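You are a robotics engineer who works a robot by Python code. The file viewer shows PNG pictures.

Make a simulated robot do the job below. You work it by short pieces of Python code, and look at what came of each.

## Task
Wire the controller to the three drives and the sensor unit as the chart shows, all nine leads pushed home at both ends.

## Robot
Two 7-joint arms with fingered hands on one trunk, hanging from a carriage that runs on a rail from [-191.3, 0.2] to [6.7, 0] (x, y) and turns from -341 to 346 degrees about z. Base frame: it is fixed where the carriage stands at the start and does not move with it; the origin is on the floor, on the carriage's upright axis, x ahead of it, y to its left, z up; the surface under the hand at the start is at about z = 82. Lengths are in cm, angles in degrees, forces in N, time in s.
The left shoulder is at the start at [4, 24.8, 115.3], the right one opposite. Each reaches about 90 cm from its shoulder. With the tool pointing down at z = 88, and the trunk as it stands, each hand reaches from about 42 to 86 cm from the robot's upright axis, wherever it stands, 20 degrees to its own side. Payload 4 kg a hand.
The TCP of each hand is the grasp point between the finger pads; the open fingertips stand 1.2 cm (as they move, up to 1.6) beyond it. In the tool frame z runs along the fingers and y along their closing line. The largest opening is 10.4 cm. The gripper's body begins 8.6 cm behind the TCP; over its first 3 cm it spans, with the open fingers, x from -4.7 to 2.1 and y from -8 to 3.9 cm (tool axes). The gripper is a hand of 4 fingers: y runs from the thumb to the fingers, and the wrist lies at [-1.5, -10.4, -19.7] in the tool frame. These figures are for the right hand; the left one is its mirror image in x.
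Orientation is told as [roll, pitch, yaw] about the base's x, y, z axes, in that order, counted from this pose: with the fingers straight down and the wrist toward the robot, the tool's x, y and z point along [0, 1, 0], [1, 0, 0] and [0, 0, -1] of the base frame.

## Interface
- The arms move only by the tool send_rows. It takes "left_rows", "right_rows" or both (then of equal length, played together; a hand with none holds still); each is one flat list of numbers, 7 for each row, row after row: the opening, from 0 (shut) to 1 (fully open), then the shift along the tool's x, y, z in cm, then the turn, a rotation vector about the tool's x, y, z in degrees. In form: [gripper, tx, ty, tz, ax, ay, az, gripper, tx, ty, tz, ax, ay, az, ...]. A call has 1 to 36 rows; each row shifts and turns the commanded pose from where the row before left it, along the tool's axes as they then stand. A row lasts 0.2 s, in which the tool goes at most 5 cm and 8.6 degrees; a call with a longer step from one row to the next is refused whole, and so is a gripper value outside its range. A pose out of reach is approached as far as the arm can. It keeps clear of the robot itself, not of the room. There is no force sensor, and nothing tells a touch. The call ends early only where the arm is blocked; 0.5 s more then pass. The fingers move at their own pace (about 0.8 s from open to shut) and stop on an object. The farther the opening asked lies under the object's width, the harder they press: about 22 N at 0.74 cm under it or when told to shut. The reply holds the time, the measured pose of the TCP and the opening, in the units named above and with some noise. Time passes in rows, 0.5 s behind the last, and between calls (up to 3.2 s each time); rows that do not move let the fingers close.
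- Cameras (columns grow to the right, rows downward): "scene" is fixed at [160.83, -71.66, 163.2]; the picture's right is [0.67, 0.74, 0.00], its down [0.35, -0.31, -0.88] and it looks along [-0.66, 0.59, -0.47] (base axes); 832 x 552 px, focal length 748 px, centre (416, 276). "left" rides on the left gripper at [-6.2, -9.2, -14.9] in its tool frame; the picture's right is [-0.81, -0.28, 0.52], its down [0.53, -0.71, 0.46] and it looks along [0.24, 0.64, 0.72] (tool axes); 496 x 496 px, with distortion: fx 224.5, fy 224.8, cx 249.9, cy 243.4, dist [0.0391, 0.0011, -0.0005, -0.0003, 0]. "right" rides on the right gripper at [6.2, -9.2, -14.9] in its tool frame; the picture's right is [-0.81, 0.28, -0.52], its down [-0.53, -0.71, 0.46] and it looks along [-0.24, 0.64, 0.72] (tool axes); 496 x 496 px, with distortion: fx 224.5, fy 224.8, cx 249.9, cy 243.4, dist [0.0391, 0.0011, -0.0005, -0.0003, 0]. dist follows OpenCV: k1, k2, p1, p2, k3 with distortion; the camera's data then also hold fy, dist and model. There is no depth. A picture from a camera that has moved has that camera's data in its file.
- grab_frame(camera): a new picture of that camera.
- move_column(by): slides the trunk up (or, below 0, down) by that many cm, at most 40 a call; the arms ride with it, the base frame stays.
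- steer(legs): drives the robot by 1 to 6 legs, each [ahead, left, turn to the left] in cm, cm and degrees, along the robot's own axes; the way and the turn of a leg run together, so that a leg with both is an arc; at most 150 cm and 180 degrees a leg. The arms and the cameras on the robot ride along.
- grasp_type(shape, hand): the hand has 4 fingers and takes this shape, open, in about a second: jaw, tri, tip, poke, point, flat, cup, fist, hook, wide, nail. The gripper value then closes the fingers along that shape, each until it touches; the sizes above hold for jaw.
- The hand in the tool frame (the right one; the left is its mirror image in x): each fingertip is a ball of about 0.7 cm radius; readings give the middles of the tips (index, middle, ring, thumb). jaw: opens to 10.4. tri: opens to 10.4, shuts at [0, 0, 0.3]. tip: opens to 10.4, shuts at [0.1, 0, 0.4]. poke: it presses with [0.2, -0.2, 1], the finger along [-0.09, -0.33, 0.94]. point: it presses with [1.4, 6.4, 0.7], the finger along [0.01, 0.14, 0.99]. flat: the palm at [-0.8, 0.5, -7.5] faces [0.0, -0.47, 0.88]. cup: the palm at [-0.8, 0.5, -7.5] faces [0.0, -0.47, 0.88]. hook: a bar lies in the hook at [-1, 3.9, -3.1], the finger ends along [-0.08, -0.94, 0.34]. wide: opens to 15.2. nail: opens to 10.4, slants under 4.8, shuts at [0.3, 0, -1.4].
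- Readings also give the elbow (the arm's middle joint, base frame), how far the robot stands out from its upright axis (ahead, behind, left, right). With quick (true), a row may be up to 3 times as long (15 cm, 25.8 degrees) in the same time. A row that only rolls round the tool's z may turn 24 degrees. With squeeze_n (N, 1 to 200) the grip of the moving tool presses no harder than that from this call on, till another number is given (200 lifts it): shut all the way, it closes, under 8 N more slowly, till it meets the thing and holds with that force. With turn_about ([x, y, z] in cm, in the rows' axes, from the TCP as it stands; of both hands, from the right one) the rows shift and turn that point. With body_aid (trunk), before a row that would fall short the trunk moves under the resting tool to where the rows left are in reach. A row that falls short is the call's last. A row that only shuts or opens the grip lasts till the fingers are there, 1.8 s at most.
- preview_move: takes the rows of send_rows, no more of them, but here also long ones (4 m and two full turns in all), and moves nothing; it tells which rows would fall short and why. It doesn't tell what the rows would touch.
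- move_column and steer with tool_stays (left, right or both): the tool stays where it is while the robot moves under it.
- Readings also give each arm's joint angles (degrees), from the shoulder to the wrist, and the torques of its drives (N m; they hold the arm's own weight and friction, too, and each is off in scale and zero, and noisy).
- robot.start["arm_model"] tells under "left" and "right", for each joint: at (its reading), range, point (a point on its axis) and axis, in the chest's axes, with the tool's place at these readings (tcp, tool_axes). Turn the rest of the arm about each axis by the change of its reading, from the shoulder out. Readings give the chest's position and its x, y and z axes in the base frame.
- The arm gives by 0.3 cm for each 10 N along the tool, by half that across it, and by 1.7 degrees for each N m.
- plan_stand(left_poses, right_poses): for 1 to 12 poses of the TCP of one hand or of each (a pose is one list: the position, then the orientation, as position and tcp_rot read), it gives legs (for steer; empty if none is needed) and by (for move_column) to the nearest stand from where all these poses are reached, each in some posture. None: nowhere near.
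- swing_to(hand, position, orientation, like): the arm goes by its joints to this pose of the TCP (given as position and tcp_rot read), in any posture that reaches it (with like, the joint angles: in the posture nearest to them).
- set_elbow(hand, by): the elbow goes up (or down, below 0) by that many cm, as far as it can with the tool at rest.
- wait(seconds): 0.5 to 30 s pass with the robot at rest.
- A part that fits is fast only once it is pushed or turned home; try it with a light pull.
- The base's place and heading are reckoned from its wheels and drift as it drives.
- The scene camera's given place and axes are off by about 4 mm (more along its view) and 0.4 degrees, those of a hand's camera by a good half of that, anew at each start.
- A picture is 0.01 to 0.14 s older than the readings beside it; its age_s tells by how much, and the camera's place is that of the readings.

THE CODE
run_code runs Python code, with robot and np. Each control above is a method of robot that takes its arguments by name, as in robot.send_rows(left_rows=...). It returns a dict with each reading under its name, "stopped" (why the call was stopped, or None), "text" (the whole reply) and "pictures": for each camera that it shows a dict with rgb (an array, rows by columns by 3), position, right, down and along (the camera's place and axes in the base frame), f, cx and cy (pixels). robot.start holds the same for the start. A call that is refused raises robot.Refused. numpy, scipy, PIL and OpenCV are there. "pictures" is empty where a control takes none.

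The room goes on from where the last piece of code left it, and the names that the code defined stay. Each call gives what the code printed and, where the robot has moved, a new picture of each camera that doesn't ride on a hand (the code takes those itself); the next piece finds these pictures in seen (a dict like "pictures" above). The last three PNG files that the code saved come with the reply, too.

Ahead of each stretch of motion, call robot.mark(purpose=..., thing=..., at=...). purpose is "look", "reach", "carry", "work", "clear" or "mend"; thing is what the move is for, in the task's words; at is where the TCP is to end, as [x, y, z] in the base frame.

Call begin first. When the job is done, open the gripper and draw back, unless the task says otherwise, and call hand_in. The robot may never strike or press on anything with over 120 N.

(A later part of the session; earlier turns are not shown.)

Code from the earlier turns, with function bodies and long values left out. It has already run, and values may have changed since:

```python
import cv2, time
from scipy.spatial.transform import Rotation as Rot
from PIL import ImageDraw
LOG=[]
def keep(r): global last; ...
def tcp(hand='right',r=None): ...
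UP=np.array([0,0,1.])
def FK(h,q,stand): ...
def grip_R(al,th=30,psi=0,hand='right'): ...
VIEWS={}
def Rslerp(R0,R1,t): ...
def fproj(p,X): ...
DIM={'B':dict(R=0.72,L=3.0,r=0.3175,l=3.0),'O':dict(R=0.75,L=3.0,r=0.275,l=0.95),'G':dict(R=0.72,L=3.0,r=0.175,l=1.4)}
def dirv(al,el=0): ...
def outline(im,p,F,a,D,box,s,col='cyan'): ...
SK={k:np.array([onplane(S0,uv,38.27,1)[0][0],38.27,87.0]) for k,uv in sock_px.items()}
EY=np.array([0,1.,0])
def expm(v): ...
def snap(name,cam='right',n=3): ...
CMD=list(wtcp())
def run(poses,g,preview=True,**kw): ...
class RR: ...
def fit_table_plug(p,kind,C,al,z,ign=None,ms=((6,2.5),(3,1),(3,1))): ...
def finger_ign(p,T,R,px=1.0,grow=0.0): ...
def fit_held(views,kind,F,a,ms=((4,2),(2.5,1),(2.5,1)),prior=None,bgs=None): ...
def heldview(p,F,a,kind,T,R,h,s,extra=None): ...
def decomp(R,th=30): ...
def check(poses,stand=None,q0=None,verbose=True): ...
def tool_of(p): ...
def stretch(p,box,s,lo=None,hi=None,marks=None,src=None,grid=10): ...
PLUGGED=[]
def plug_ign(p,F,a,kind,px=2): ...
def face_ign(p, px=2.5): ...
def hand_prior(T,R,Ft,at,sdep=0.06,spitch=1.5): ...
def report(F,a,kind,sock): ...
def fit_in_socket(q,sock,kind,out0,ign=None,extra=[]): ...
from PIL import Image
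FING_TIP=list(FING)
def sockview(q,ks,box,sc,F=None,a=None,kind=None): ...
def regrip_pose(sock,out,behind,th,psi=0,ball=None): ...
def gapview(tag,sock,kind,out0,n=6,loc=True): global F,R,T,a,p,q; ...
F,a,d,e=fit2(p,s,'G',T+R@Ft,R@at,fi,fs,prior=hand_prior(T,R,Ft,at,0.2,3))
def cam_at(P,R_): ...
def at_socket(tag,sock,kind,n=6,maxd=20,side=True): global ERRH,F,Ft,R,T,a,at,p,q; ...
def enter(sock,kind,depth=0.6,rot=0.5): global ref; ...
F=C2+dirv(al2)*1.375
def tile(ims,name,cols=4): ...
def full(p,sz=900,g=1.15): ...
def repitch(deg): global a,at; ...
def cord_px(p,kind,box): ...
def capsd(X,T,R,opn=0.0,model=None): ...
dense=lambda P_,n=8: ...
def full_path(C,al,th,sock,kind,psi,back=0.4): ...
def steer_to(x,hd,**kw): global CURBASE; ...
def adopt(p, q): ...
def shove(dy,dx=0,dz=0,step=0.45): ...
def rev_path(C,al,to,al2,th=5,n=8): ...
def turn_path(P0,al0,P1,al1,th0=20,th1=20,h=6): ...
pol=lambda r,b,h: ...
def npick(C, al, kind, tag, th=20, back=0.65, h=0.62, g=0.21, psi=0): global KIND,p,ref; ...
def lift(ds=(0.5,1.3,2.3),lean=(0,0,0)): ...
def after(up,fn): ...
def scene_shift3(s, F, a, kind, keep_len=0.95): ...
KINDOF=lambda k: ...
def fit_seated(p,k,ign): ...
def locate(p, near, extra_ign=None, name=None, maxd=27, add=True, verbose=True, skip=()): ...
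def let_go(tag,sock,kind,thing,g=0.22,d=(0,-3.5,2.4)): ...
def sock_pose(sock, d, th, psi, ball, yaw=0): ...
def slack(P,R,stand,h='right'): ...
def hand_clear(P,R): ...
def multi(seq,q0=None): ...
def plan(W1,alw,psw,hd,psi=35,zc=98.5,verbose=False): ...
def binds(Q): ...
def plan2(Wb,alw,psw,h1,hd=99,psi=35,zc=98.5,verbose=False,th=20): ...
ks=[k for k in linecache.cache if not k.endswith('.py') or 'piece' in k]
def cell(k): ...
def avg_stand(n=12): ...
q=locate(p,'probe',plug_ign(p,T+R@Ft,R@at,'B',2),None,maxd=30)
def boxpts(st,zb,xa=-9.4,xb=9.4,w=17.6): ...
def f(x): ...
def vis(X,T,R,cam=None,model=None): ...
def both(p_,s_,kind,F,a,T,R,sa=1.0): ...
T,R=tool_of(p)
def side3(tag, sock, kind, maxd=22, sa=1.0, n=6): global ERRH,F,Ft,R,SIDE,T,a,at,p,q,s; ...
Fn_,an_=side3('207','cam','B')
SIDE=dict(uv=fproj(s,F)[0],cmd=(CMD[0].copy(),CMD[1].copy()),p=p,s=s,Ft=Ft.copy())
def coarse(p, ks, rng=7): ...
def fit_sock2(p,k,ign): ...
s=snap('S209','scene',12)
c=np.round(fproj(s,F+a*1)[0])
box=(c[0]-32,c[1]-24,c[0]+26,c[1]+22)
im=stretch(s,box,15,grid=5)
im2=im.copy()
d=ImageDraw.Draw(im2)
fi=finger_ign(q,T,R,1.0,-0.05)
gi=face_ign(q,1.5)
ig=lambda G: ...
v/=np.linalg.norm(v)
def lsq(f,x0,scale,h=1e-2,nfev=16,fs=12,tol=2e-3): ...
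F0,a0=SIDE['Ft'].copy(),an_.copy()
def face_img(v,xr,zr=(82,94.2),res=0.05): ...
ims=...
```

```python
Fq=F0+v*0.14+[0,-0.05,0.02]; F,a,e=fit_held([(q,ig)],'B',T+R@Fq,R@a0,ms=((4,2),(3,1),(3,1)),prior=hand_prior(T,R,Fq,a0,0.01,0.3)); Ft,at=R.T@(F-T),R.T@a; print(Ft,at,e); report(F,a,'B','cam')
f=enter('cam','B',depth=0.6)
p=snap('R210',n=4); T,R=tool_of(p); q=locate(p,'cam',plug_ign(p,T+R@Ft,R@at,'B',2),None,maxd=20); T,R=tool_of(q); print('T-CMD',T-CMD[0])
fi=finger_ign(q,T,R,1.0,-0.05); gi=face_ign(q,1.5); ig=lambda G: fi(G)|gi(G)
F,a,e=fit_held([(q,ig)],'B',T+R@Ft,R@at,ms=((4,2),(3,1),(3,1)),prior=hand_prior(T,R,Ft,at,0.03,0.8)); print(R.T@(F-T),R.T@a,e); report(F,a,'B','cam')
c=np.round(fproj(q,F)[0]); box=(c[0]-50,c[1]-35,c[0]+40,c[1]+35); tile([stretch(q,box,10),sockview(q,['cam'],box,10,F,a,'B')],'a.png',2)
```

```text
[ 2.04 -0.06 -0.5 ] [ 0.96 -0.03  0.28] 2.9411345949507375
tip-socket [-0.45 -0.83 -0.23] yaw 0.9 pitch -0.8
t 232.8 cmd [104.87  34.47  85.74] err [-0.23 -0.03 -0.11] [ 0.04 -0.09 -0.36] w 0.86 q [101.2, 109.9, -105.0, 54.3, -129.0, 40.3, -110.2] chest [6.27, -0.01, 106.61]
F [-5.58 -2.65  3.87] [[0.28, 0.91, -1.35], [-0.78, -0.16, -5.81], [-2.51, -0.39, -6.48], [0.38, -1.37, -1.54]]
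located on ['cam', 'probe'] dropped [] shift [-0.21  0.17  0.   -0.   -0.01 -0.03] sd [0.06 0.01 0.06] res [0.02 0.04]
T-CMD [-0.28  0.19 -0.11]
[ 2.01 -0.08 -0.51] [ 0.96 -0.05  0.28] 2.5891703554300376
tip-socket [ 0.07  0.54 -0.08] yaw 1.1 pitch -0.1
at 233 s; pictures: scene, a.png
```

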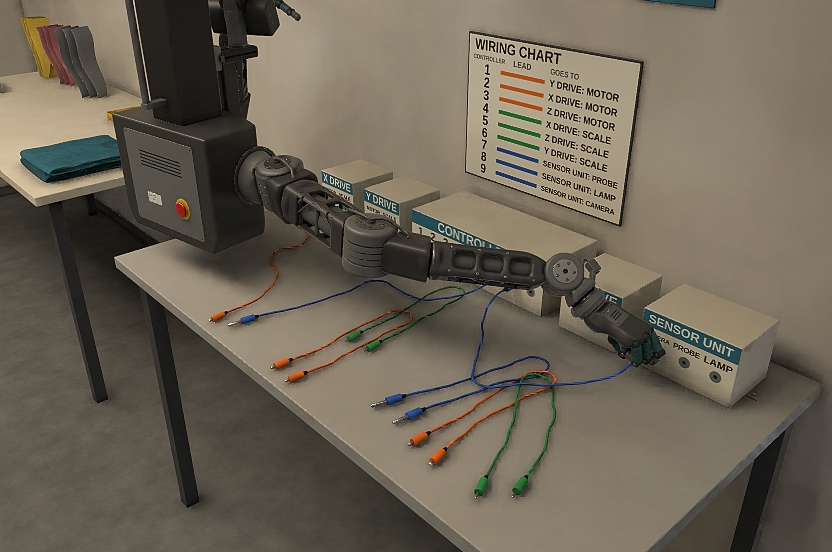

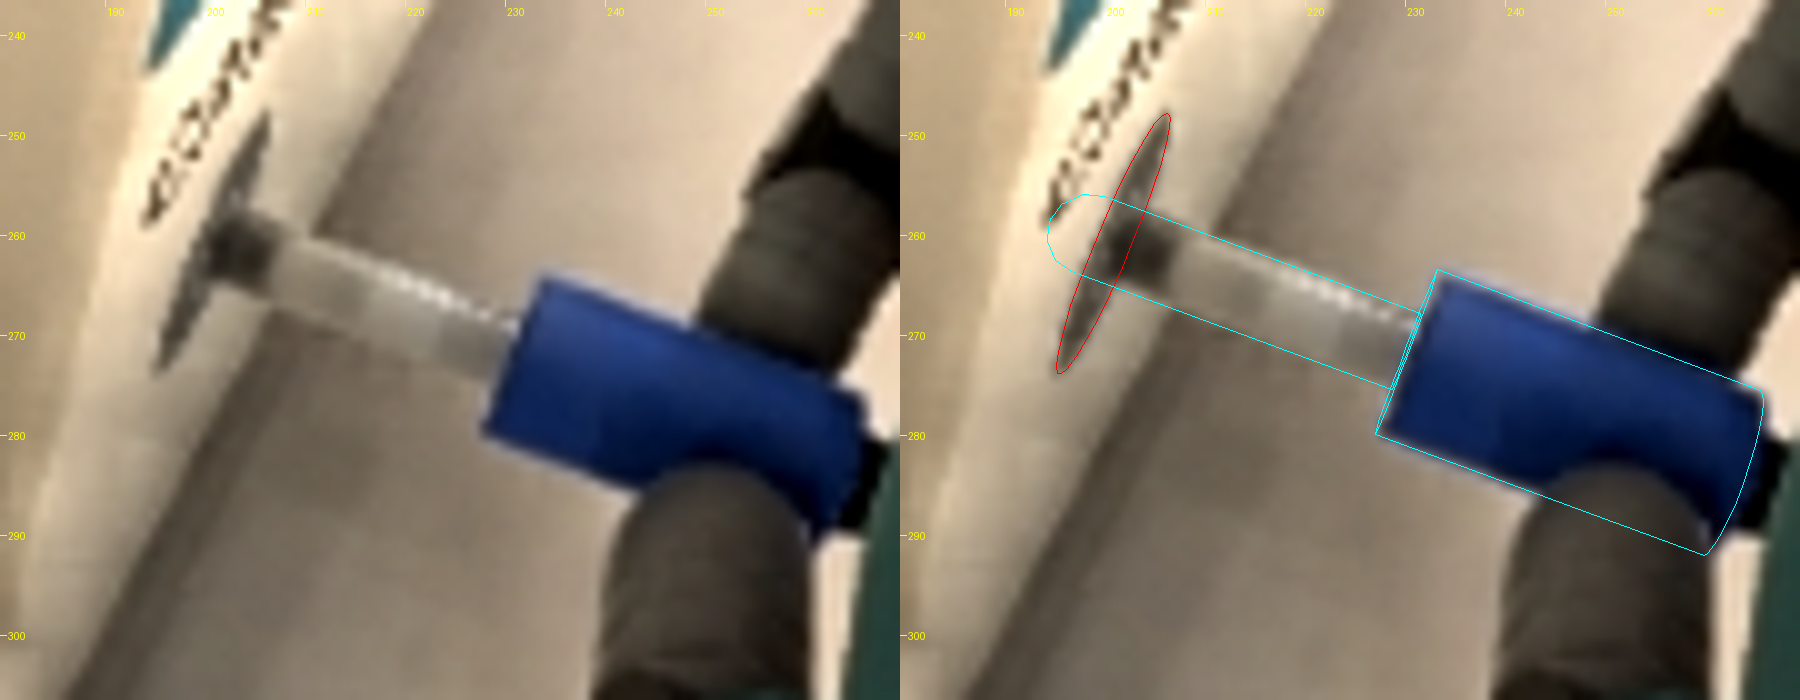

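```python
ref=dict(last); f=shove(0.72,dx=-0.05,dz=0.05,step=0.4)
o=gapview('211','cam','B',1.7)
```

```text
t 233.6 cmd [104.82  35.19  85.79] err [-0.   -0.17 -0.17] [ 0.03 -0.29 -0.46] w 0.85 q [101.0, 108.7, -105.3, 53.2, -128.6, 40.2, -110.0] chest [6.28, -0.05, 106.61]
   F [ 2.02 -1.96 -1.  ] tips [0.44, 1.08, -1.5] [0.19, -1.32, -1.5]
located on ['cam', 'probe'] dropped [] shift [-0.3   0.05  0.03  0.   -0.02 -0.03] sd [0.07 0.01 0.06] res [0.02 0.07]
camera before the face 1.67 T-CMD [-0.24  0.03 -0.03] out, yaw, pitch [ 1.87  1.54 -1.41]
at 234 s; pictures: scene, a.png
```

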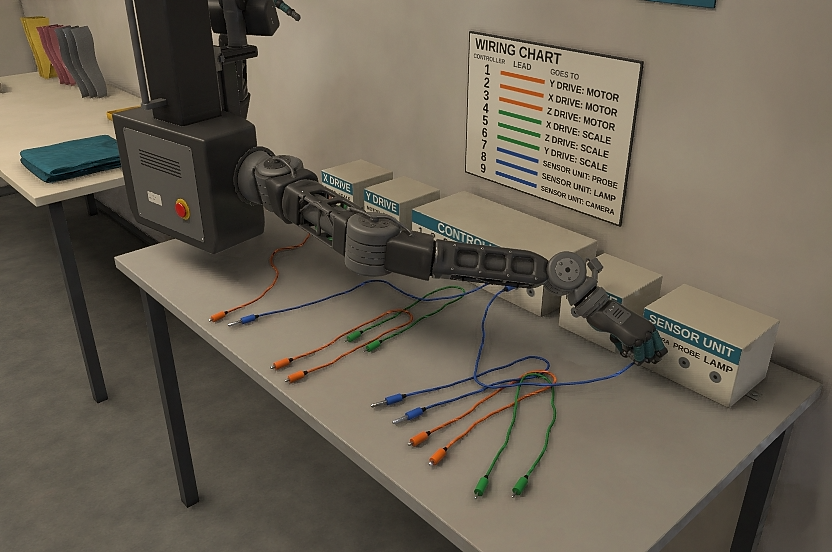

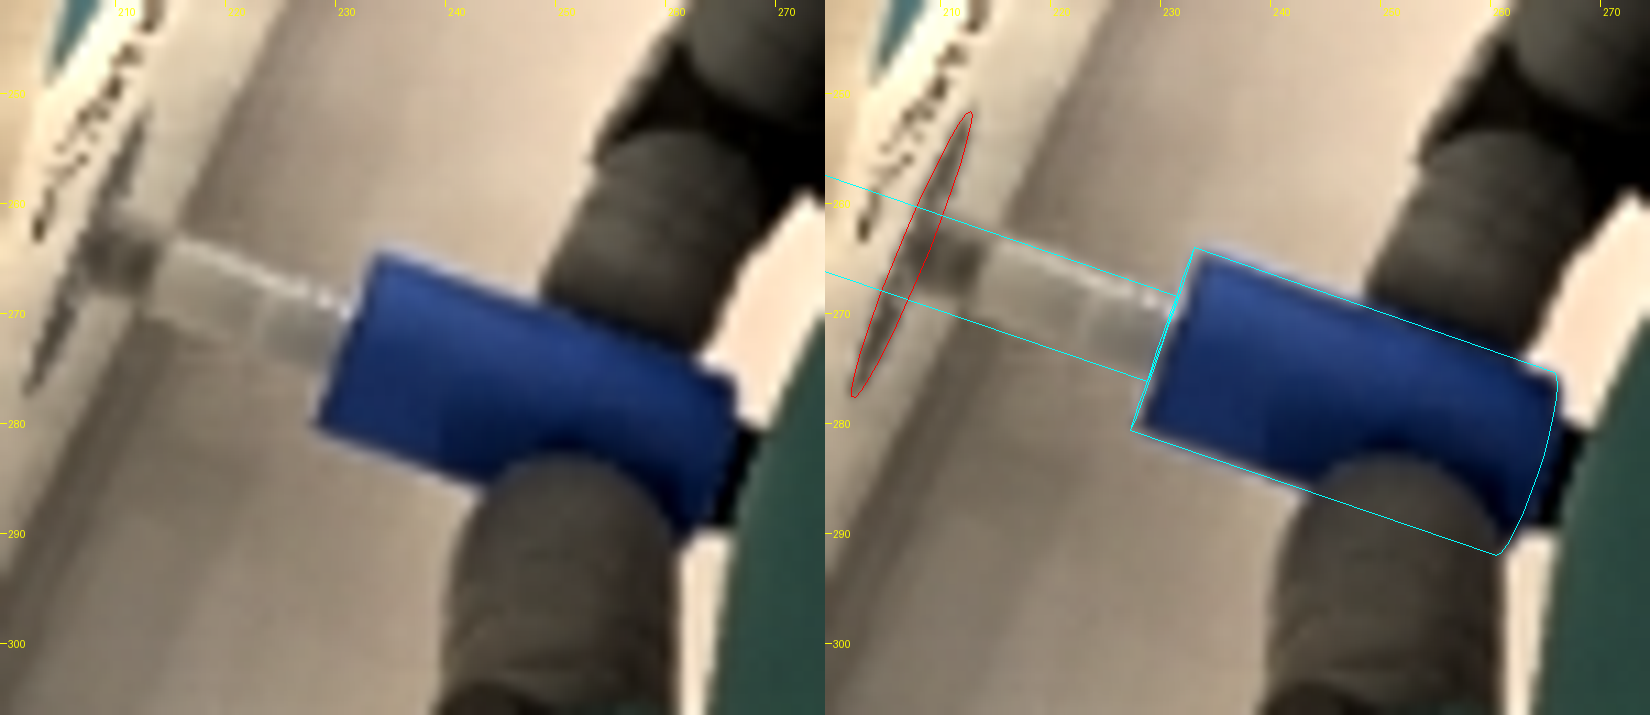

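```python
robot.mark(purpose='clear',thing='blue plug resting in the camera socket, change to the tip pinch',at=[102.5,32.5,89.5])
r=run([(CMD[0].copy(),CMD[1].copy())],0.2); print(last['right_fingertips'])
o=gapview('212','cam','B',1.87)
```

```text
t 235.0 cmd [104.82  35.19  85.79] err [ 0.03 -0.03 -0.14] [ 0.04 -0.19 -0.46] w 2.19 q [101.0, 108.6, -105.3, 53.1, -128.6, 40.2, -110.0] chest [6.28, -0.01, 106.61]
[[0.37, 1.83, -1.33], [-0.83, -0.43, -4.75], [-2.53, -0.68, -5.6], [0.18, -1.88, -1.57]]
located on ['cam'] dropped [] shift [-0.11  0.26 -0.02 -0.   -0.    0.  ] sd [0.1  0.01 0.09] res [0.01]
camera before the face 1.50 T-CMD [-0.08  0.23 -0.14] out, yaw, pitch [1.83 0.11 1.49]
at 235 s; pictures: scene, a.png
```

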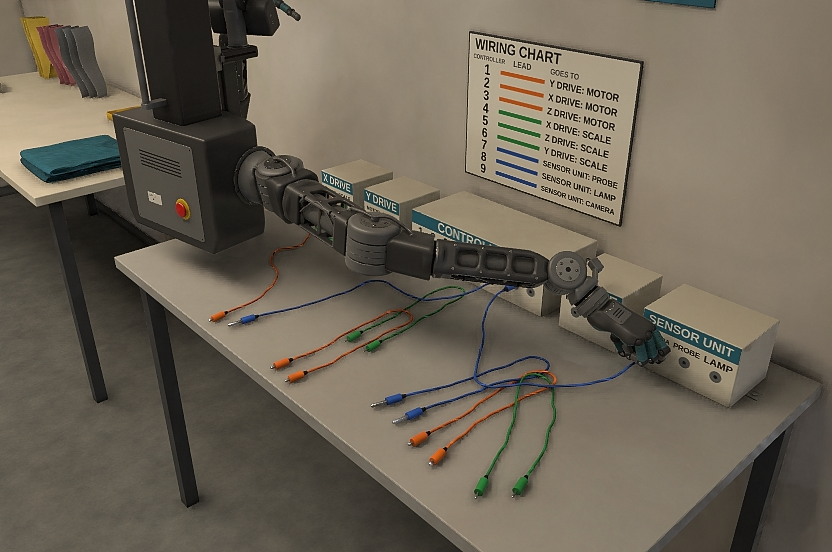

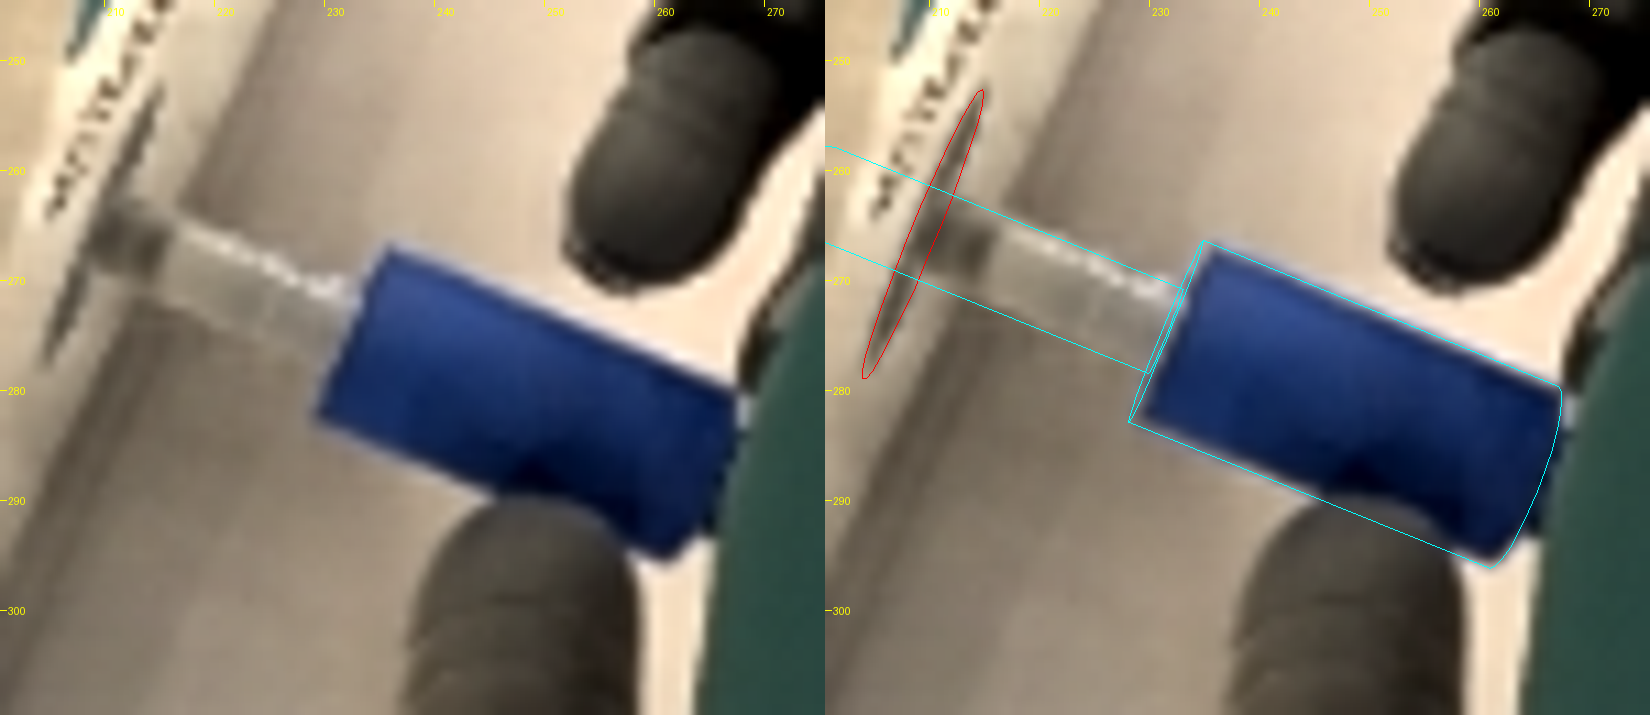

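```python
for l in LOG[-9:]:
    st=(l['chest position'][0],np.degrees(np.arctan2(l['chest axes'][0][1],l['chest axes'][0][0])),l['chest position'][2]); P_,A_,pts,axs=FK('right',np.array(l['right_joint angles']),st)
    print(l['time'],np.round(st,2),'reading-FK',(np.array(l['right_position'])-P_).round(2),l['robot x, y, heading'],'q4',l['right_joint angles'][3])
def rpy(R_):
    R0=np.array([[0,1,0],[1,0,0],[0,0,-1.]]).T; return Rot.from_matrix(R_@R0.T).as_euler('xyz',degrees=True)
print(rpy(tcp('right')[1]),last['right_tcp_rot'])
R_=grip_R(90,19,52)
for x_ in (112,113,114,114.5,115,115.5,116):
    o_=robot.plan_stand(right_poses=[[x_,33.6,86.7]+[float(v) for v in rpy(R_)]]); print(x_,o_['text'][:200])
```

```text
211.4 [-27.89  38.16 129.89] reading-FK [0.05 0.03 0.02] [-27.82, -0.11, 38.2] q4 48.8
214.6 [  6.33  56.72 129.88] reading-FK [-0.16 -0.12  0.01] [6.22, 0.11, 56.8] q4 48.9
222.2 [  6.37  99.6  129.92] reading-FK [-0.17 -0.15 -0.02] [6.32, -0.19, 99.5] q4 72.3
225.8 [  6.29  99.6  130.05] reading-FK [-0.01  0.01  0.07] [6.32, -0.19, 99.5] q4 46.2
229.6 [  6.28  99.61 106.58] reading-FK [0.03 0.08 0.1 ] [6.32, -0.19, 99.5] q4 45.9
231.5 [  6.27  99.61 106.61] reading-FK [-0.06  0.06  0.13] [6.32, -0.19, 99.5] q4 57.7
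232.8 [  6.27  99.61 106.61] reading-FK [-0.1   0.02  0.07] [6.32, -0.19, 99.5] q4 54.3
233.6 [  6.28  99.59 106.61] reading-FK [ 0.03 -0.03 -0.  ] [6.32, -0.19, 99.5] q4 53.2
235.0 [  6.28  99.61 106.61] reading-FK [0.05 0.02 0.  ] [6.32, -0.19, 99.5] q4 53.1
[ 16.9 -15.1  -1.8] [16.9, -15.1, -1.8]
112 legs: []
by: -10.0
113 legs: None
by: None
114 legs: None
by: None
114.5 legs: None
by: None
115 legs: None
by: None
115.5 legs: None
by: None
116 legs: None
by: None
at 235 s; pictures: scene
```

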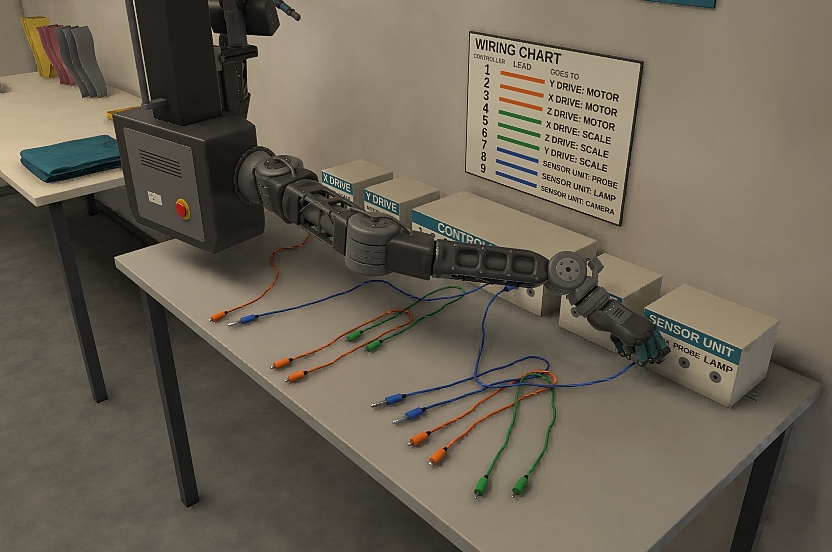

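```python
ERRH=np.array([-0.22,0.2,-0.06]); dRH=R@CMD[1].T; TB=np.array([0.13,-0.04,0.65])
Pg,Rg=regrip_pose('cam',1.83,2.35,17,20,ball=TB); Pg=Pg-UP*0.1
Pa=Pg-Rg[:,2]*1.3; print(Pg,Pa,CMD[0],hand_clear(Pg,Rg).round(1))
po=[(CMD[0]+(Pa-CMD[0])*t,Rslerp(CMD[1],Rg,t)) for t in (0.3,0.7,1.0)]; check(po)
r=run(po,0.24)
r=keep(robot.grasp_type(shape='tip',hand='right')); FING=FING_TIP; print(r['time'],r['right_fingertips'],r['right_gripper_width'])
p=snap('R213',n=6); s=snap('S213','scene',12); T,R=tool_of(p); q=locate(p,'cam',plug_ign(p,SK['cam']-EY*1.83,EY,'B',2),None,maxd=20); T,R=tool_of(q); print('T-CMD',T-CMD[0])
x,(F,a)=fit_in_socket(q,'cam','B',1.83,None); print(x)
c=np.round(fproj(q,F)[0]); box=(c[0]-40,c[1]-35,c[0]+55,c[1]+45); c2=np.round(fproj(s,F)[0]); box2=(c2[0]-35,c2[1]-25,c2[0]+25,c2[1]+25); im=stretch(s,box2,15); outline(im,s,F,a,DIM['B'],box2,15)
tile([sockview(q,['cam'],box,9,F,a,'B'),im],'a.png',2)
```

```text
[104.23  34.16  87.25] [103.81  33.78  88.42] [104.82  35.19  85.79] [7.4 6.2 5.5 8.7 4.6 4.2 4.5 4.8 5.3 6.  3.8 5.9 7.9]
n 3 cost 38 margin 27 clear arm/hand/trunk [ 7.27  3.57 24.19] other arm 42.6 end q [ 102.  115. -100.   63. -137.   42. -109.]
t 236.0 cmd [103.81  33.78  88.42] err [-0.1  -0.05  0.04] [-0.41 -0.14 -0.07] w 2.53 q [100.2, 115.4, -100.1, 63.9, -137.5, 41.9, -107.9] chest [6.37, 0.0, 106.6]
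236.9 [[0.06, 5.17, 0.35], [-0.83, -0.43, -4.75], [-2.53, -0.68, -5.6], [0.09, -5.78, 0.21]] 9.49
located on ['Zs', 'cam', 'probe'] dropped [] shift [-0.21  0.01  0.    0.   -0.03 -0.05] sd [0.01 0.01 0.02] res [0.01 0.05 0.18]
T-CMD [-0.3   0.14  0.02]
[1.89 0.12 2.1 ]
at 237 s; pictures: scene, a.png
```

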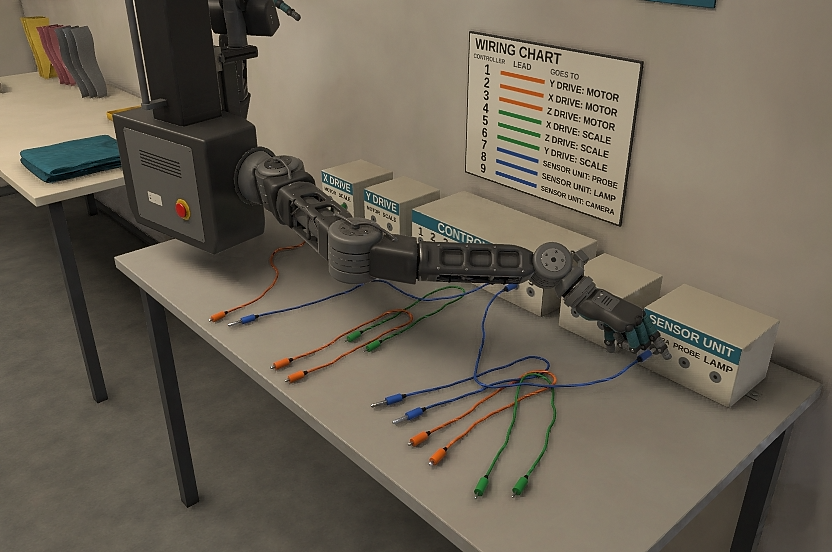

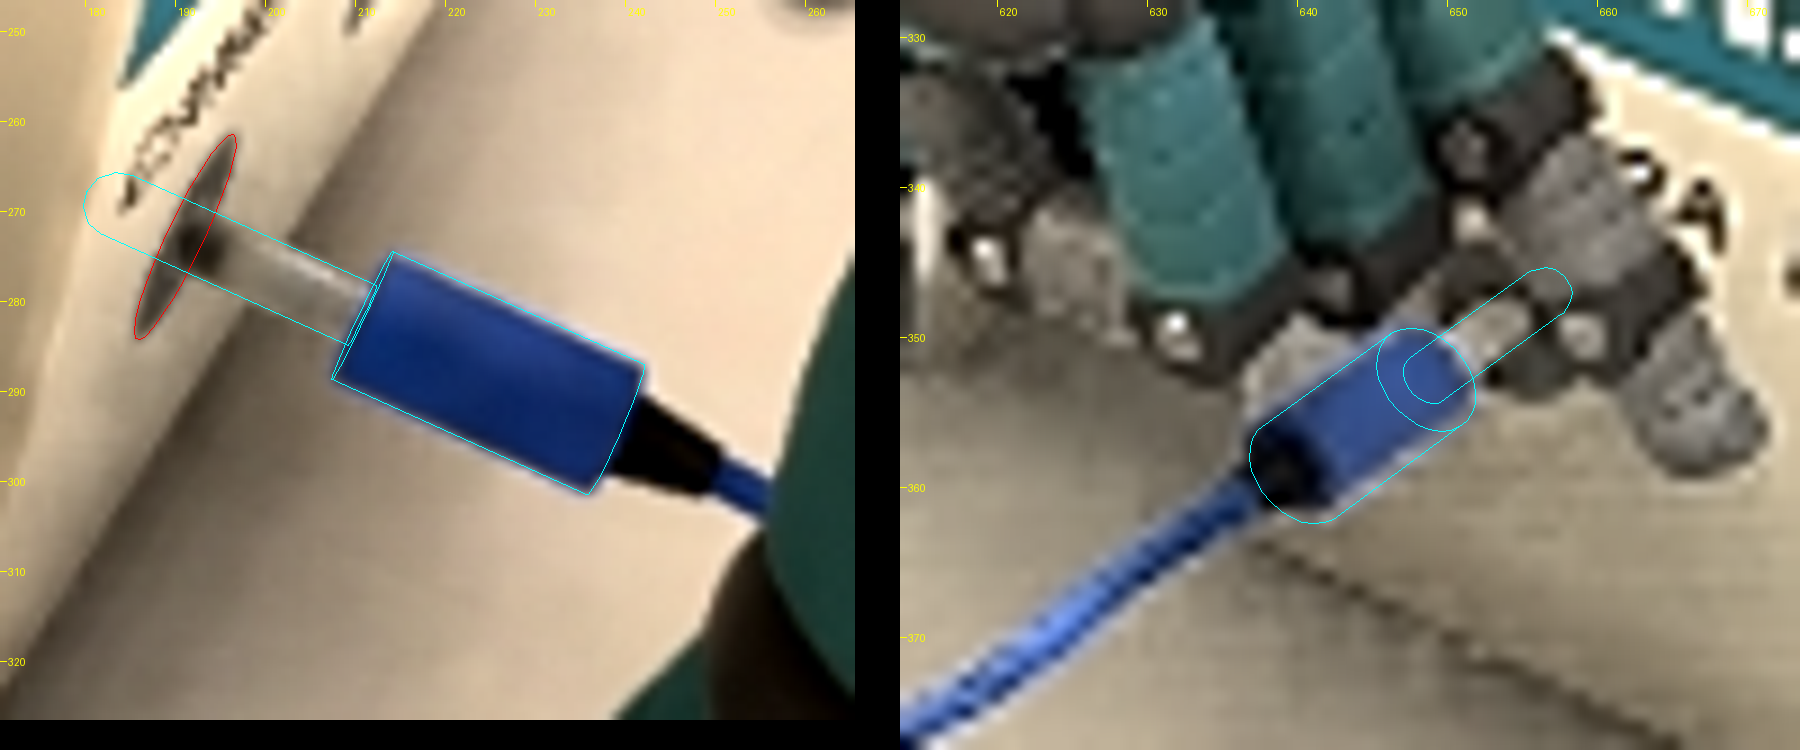

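```python
for l in LOG:
    if l.get('right_shape')=='tip' and l['right_gripper_width']<3.2: print(l['time'],l['right_gripper_width'],l['right_fingertips'][0],l['right_fingertips'][3])
```

```text
18.3 2.01 [0.26, 1.21, 0.18] [0.13, -1.1, 0.15]
19.4 1.83 [0.07, 1.29, 0.3] [0.16, -1.22, 0.23]
20.1 1.62 [0.29, 1.15, 0.19] [0.18, -1.16, 0.23]
21.4 1.29 [0.18, 1.18, 0.26] [0.14, -1.14, 0.18]
26.6 0.0 [0.18, 0.36, 0.3] [-0.37, -0.27, 0.15]
28.7 2.05 [-0.03, 1.75, 0.35] [-0.04, -1.89, 0.34]
30.0 2.15 [0.18, 1.5, 0.22] [-0.04, -1.89, 0.34]
31.1 0.81 [0.06, 1.04, 0.41] [0.06, -1.14, 0.32]
32.4 0.84 [0.06, 1.15, 0.36] [0.06, -1.14, 0.32]
33.4 0.85 [0.06, 1.15, 0.36] [0.06, -1.14, 0.32]
35.5 0.93 [0.06, 1.15, 0.36] [0.16, -1.19, 0.35]
36.5 0.79 [0.06, 1.15, 0.36] [0.16, -1.19, 0.35]
37.4 0.96 [0.06, 1.15, 0.36] [0.12, -1.18, 0.25]
38.8 0.72 [0.12, 0.99, 0.27] [0.07, -1.15, 0.32]
40.1 2.89 [-0.04, 2.16, 0.34] [0.0, -2.03, 0.27]
41.4 1.9 [0.3, 1.21, 0.24] [0.09, -1.14, 0.07]
42.5 1.61 [0.17, 1.08, 0.15] [-0.09, -1.08, 0.16]
43.2 1.63 [0.17, 1.08, 0.15] [-0.3, -1.21, 0.12]
44.1 1.64 [0.17, 1.08, 0.15] [-0.3, -1.21, 0.12]
45.3 1.69 [0.04, 0.95, 0.23] [-0.68, -1.26, -0.01]
45.8 1.65 [0.11, 1.1, 0.16] [-0.51, -1.18, 0.06]
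46.7 1.65 [0.11, 1.1, 0.16] [-0.56, -1.14, -0.05]
47.4 1.61 [0.2, 1.03, 0.26] [-0.42, -1.31, 0.08]
49.1 2.13 [0.02, 1.7, 0.46] [-0.02, -1.85, 0.32]
112.6 2.11 [0.07, 1.38, 0.37] [0.08, -1.62, 0.22]
113.3 1.67 [0.17, 1.03, 0.22] [0.14, -1.3, 0.21]
114.8 1.47 [0.12, 1.13, 0.33] [0.08, -1.37, 0.2]
116.1 1.28 [0.12, 1.13, 0.33] [0.13, -1.35, 0.26]
118.6 1.0 [0.07, 1.05, 0.41] [0.22, -1.13, 0.27]
120.7 0.78 [0.01, 0.95, 0.45] [0.22, -1.13, 0.27]
122.7 0.0 [0.22, 0.37, 0.26] [-0.05, -0.55, 0.32]
126.2 0.0 [0.46, 0.29, 0.37] [0.02, -0.49, 0.2]
128.5 2.98 [-0.07, 2.25, 0.38] [0.07, -2.43, 0.31]
162.5 2.21 [0.16, 1.05, 0.21] [0.09, -1.4, 0.11]
163.4 1.82 [0.07, 1.55, 0.46] [0.12, -1.71, 0.35]
164.2 0.6 [0.03, 1.31, 0.5] [0.13, -1.4, 0.38]
167.2 0.37 [0.14, 1.04, 0.51] [0.1, -1.19, 0.24]
167.9 0.52 [0.14, 1.04, 0.51] [0.1, -1.19, 0.24]
169.6 2.66 [0.02, 2.02, 0.4] [0.03, -2.12, 0.29]
171.8 3.14 [0.0, 2.38, 0.43] [0.04, -2.4, 0.29]
at 237 s; pictures: none, as the robot has not moved
```

```python
for nm,v_ in VIEWS.items():
    st=v_.get('state',{})
    if v_['cam']=='right' and st.get('right_shape')=='tip' and st['right_gripper_width']<2.3: print(nm,st['time'],st['right_gripper_width'],np.round(tool_of(v_)[0],2),end=' | ')
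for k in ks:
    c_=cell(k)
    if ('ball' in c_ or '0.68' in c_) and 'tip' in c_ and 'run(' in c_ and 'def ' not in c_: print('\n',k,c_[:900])
```

```text
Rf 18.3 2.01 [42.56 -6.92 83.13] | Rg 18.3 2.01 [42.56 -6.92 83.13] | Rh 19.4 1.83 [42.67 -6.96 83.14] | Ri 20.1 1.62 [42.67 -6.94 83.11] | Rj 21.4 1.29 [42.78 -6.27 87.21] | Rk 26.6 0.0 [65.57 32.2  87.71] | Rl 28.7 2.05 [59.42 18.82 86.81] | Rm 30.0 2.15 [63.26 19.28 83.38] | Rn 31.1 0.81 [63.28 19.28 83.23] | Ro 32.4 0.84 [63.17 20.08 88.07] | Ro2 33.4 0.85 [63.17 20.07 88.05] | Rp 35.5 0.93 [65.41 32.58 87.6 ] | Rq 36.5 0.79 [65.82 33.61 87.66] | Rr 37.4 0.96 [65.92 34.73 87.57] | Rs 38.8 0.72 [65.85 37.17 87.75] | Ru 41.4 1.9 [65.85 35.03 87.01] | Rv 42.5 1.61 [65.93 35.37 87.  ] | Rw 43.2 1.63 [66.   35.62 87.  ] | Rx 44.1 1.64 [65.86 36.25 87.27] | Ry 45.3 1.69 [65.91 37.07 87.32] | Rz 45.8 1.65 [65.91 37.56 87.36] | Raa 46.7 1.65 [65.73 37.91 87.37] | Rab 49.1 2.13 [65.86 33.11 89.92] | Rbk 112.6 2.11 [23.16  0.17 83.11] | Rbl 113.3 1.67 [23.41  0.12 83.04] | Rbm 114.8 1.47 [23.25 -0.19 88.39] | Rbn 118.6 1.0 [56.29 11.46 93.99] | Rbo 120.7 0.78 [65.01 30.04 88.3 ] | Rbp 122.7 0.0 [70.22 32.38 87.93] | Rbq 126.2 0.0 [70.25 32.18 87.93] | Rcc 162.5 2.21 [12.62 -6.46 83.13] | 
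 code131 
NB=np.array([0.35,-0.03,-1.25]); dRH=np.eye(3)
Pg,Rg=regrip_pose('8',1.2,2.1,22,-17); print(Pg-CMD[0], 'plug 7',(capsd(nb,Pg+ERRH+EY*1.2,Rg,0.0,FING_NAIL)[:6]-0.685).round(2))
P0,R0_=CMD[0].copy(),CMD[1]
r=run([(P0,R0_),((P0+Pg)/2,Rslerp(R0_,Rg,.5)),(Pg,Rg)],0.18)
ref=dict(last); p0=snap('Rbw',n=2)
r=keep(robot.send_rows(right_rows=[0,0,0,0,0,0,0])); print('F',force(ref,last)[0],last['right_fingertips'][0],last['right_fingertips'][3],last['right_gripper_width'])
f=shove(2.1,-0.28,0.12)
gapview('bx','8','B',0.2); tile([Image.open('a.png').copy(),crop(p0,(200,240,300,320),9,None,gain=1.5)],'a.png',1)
at 237 s; pictures: none, as the robot has not moved
```

```python
ims=[]
for nm,out in (('Rr',2.3),('Rs',0.9),('Rv',1.0)):
    v_=VIEWS[nm]; pl=list(PLUGGED); PLUGGED[:]=[]
    T_,R_=tool_of(v_); qq=locate(v_,'7',plug_ign(v_,SK['7']-EY*out,EY,'B',4),None,maxd=14); PLUGGED[:]=pl; T_,R_=tool_of(qq)
    best=None
    for o0 in (out-0.8,out,out+0.8):
        x,(F_,a_)=fit_in_socket(qq,'7','B',o0,finger_ign(qq,T_,R_,1.0,-0.05)); Fq,aq=R_.T@(F_-T_),R_.T@a_
        print(nm,x,'Ft',Fq,'at',aq,'axis at x=0.12:',Fq-aq*(Fq[0]-0.12)/aq[0],v_['state']['right_fingertips'][0],v_['state']['right_fingertips'][3])
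    ims.append(heldview(qq,F_,a_,'B',T_,R_,45,6))
for nm in ('Rn','Rbl'):
    v_=VIEWS[nm]; T_,R_=tool_of(v_); al_=decomp(R_,30)[0]; C0=T_+R_@np.array([0.5,0,0.9]); C0[2]=82.39
    C_,al_,e=fit_table_plug(v_,'B',C0,al_,82.39,finger_ign(v_,T_,R_)); Fq,aq=R_.T@(C_+dirv(al_)*1.375-T_),R_.T@dirv(al_); print(nm,'Ft',Fq,aq,'axis at x=0.12:',Fq-aq*(Fq[0]-0.12)/aq[0],e)
    ims.append(heldview(v_,C_+dirv(al_)*1.375,dirv(al_),'B',T_,R_,45,6))
tile(ims,'a.png',3)
```

```text
located on ['5', '6', '8', '9'] dropped [] shift [-0.07 -0.01  0.12  0.   -0.02  0.02] sd [0.01 0.01 0.03] res [0.04 0.09 0.08 0.02]
Rr [ 2.15  1.63 -0.55] Ft [1.29 0.19 1.75] at [0.88 0.05 0.47] axis at x=0.12: [0.12 0.13 1.12] [0.06, 1.15, 0.36] [0.12, -1.18, 0.25]
Rr [ 2.15  1.61 -0.58] Ft [1.29 0.19 1.74] at [0.88 0.05 0.47] axis at x=0.12: [0.12 0.13 1.12] [0.06, 1.15, 0.36] [0.12, -1.18, 0.25]
Rr [ 2.14  1.65 -0.5 ] Ft [1.3  0.19 1.75] at [0.88 0.05 0.47] axis at x=0.12: [0.12 0.13 1.12] [0.06, 1.15, 0.36] [0.12, -1.18, 0.25]
located on ['5', '6', '9'] dropped [] shift [-0.08 -0.01  0.07  0.   -0.03 -0.02] sd [0.01 0.01 0.03] res [0.09 0.12 0.16]
Rs [-0.25  0.09  0.04] Ft [1.18 0.21 1.86] at [0.88 0.08 0.46] axis at x=0.12: [0.12 0.12 1.3 ] [0.12, 0.99, 0.27] [0.07, -1.15, 0.32]
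Rs [ 1.69  0.06 -0.06] Ft [-0.53  0.07  0.96] at [0.88 0.08 0.47] axis at x=0.12: [0.12 0.12 1.3 ] [0.12, 0.99, 0.27] [0.07, -1.15, 0.32]
Rs [ 1.91  0.17 -0.11] Ft [-0.73  0.05  0.85] at [0.88 0.07 0.47] axis at x=0.12: [0.12 0.12 1.3 ] [0.12, 0.99, 0.27] [0.07, -1.15, 0.32]
located on ['5', '6', '8', '9'] dropped [] shift [-0.02 -0.13  0.1   0.   -0.01 -0.1 ] sd [0.01 0.01 0.02] res [0.02 0.05 0.06 0.02]
Rv [  0.15 -15.82 -27.24] Ft [2.94 0.13 1.85] at [0.53 0.3  0.79] axis at x=0.12: [ 0.12 -1.45 -2.33] [0.17, 1.08, 0.15] [-0.09, -1.08, 0.16]
Rv [ 1.88  0.84 -0.34] Ft [1.36 0.08 1.1 ] at [0.88 0.05 0.46] axis at x=0.12: [0.12 0.   0.45] [0.17, 1.08, 0.15] [-0.09, -1.08, 0.16]
Rv [ 1.88  0.85 -0.36] Ft [1.36 0.08 1.1 ] at [0.88 0.05 0.46] axis at x=0.12: [0.12 0.   0.45] [0.17, 1.08, 0.15] [-0.09, -1.08, 0.16]
Rn Ft [1.27 0.09 1.71] [0.86 0.04 0.5 ] axis at x=0.12: [0.12 0.03 1.04] 3.471107972627501
Rbl Ft [ 1.73 -0.08  1.76] [ 0.86 -0.01  0.5 ] axis at x=0.12: [ 0.12 -0.06  0.83] 3.608245533304022
at 237 s; pictures: a.png
```

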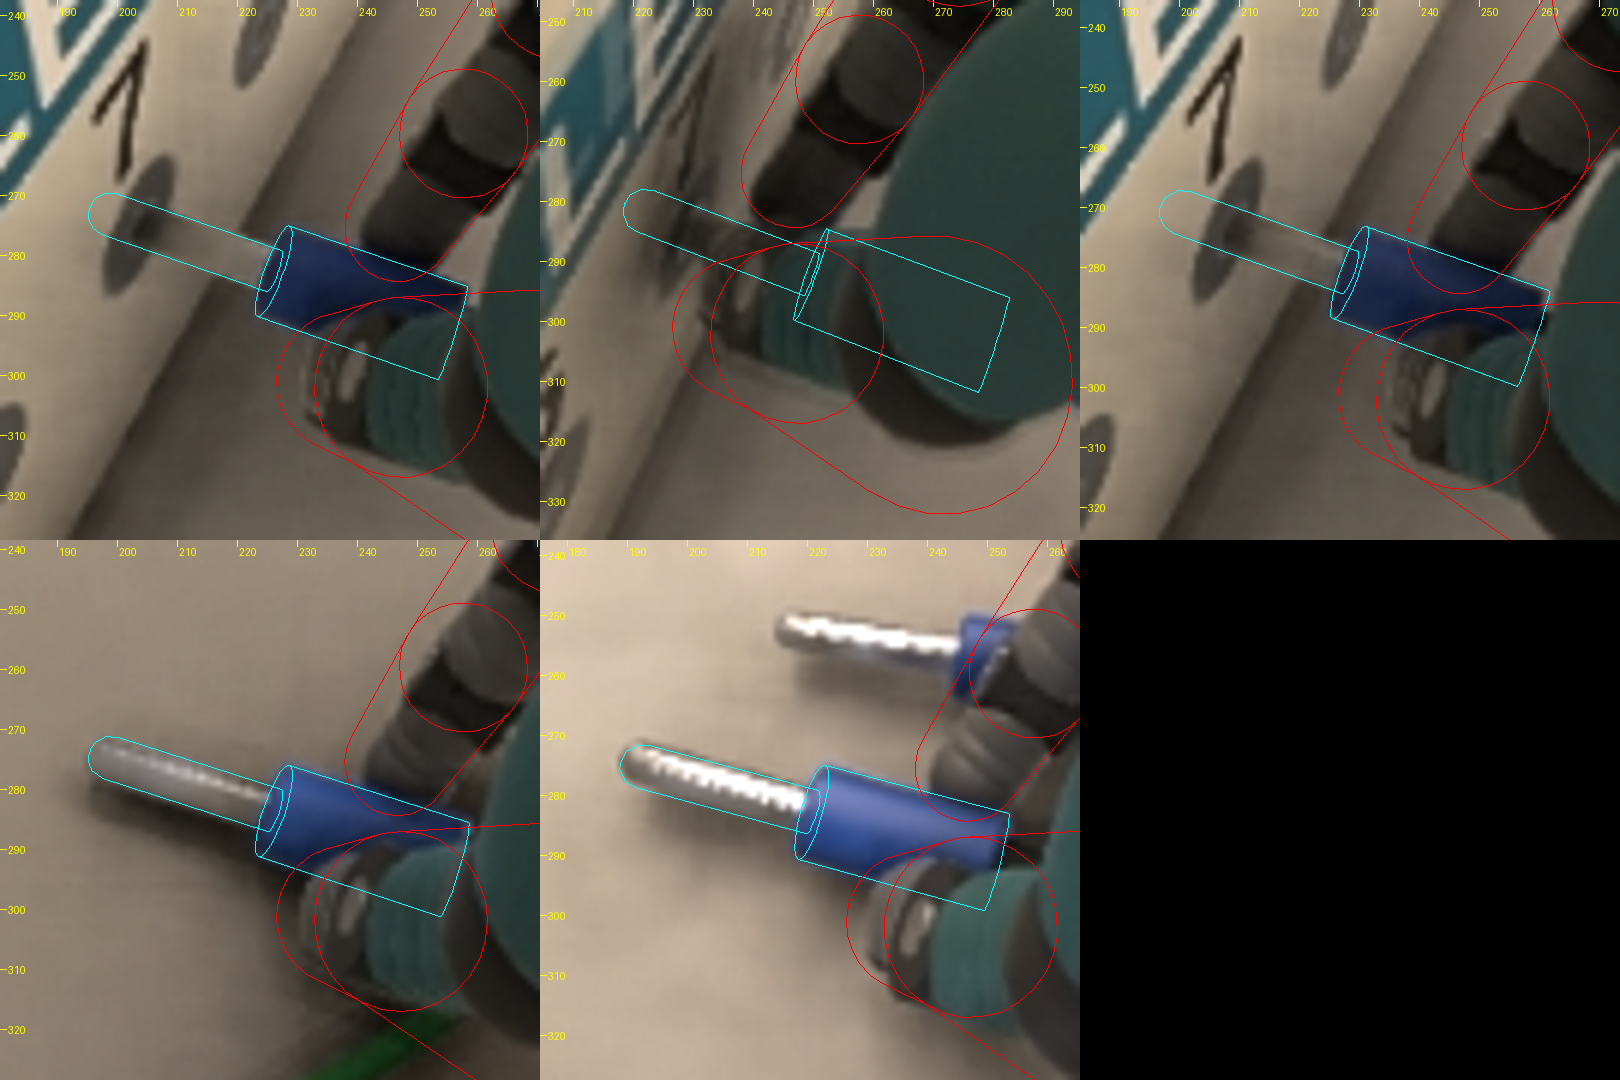

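```python
robot.mark(purpose='reach',thing='blue plug resting in the camera socket, tip pinch',at=[104.2,34.2,87.4])
ERRH=np.array([-0.25,0.15,-0.03]); dRH=expm(np.radians([-0.2,-0.15,-0.25])); TB=np.array([0.13,0.0,0.8])
Pg,Rg=regrip_pose('cam',1.89,2.35,17,20,ball=TB); Pg=Pg-UP*0.12
po=[(CMD[0]+(Pg-CMD[0])*t,Rslerp(CMD[1],Rg,t)) for t in (0.1,0.35,0.7,1.0)]
r=run(po,0.21,squeeze_n=200); print(last['right_fingertips'])
def seat(tag,sock,kind,out):
    global p,q,T,R,F,a
    p=snap('R'+tag,n=6); T,R=tool_of(p); q=locate(p,sock,plug_ign(p,SK[sock]-EY*out,EY,kind,2),None,maxd=20); T,R=tool_of(q)
    x,(F,a)=fit_in_socket(q,sock,kind,out,finger_ign(q,T,R,1.0,-0.05)); Fq,aq=R.T@(F-T),R.T@a; m=Fq-aq*(Fq[0]-0.12)/aq[0]
    print('T-CMD',T-CMD[0],'out,yaw,pitch',x,'Ft',Fq,'at',aq,'axis at x=.12',m,'behind %.2f'%((Fq-[0.12,0,0.33])@aq))
    c=np.round(fproj(q,F)[0]); box=(c[0]-35,c[1]-30,c[0]+50,c[1]+45); tile([stretch(q,box,10),sockview(q,[sock],box,10,F,a,kind)],'a.png',2); return Fq,aq,x
Fq,aq,x=seat('214','cam','B',1.89)
```

```text
t 238.7 cmd [104.17  34.1   87.32] err [-0.08 -0.11 -0.17] [-0.29 -0.35  0.11] w 2.51 q [100.4, 114.4, -102.8, 62.1, -137.8, 39.5, -105.7] chest [6.36, 0.01, 106.6]
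[[0.09, 1.91, 0.36], [-0.83, -0.43, -4.75], [-2.53, -0.68, -5.6], [0.11, -2.23, 0.31]]
located on ['cam', 'probe', 'lamp'] dropped [] shift [-0.25  0.25  0.03  0.   -0.02 -0.05] sd [0.07 0.02 0.06] res [0.02 0.05 0.17]
T-CMD [-0.3   0.16 -0.04] out,yaw,pitch [ 1.91 -0.54  0.94] Ft [2.37 0.08 1.4 ] at [0.96 0.02 0.28] axis at x=.12 [0.12 0.03 0.74] behind 2.46
at 239 s; pictures: scene, a.png
```

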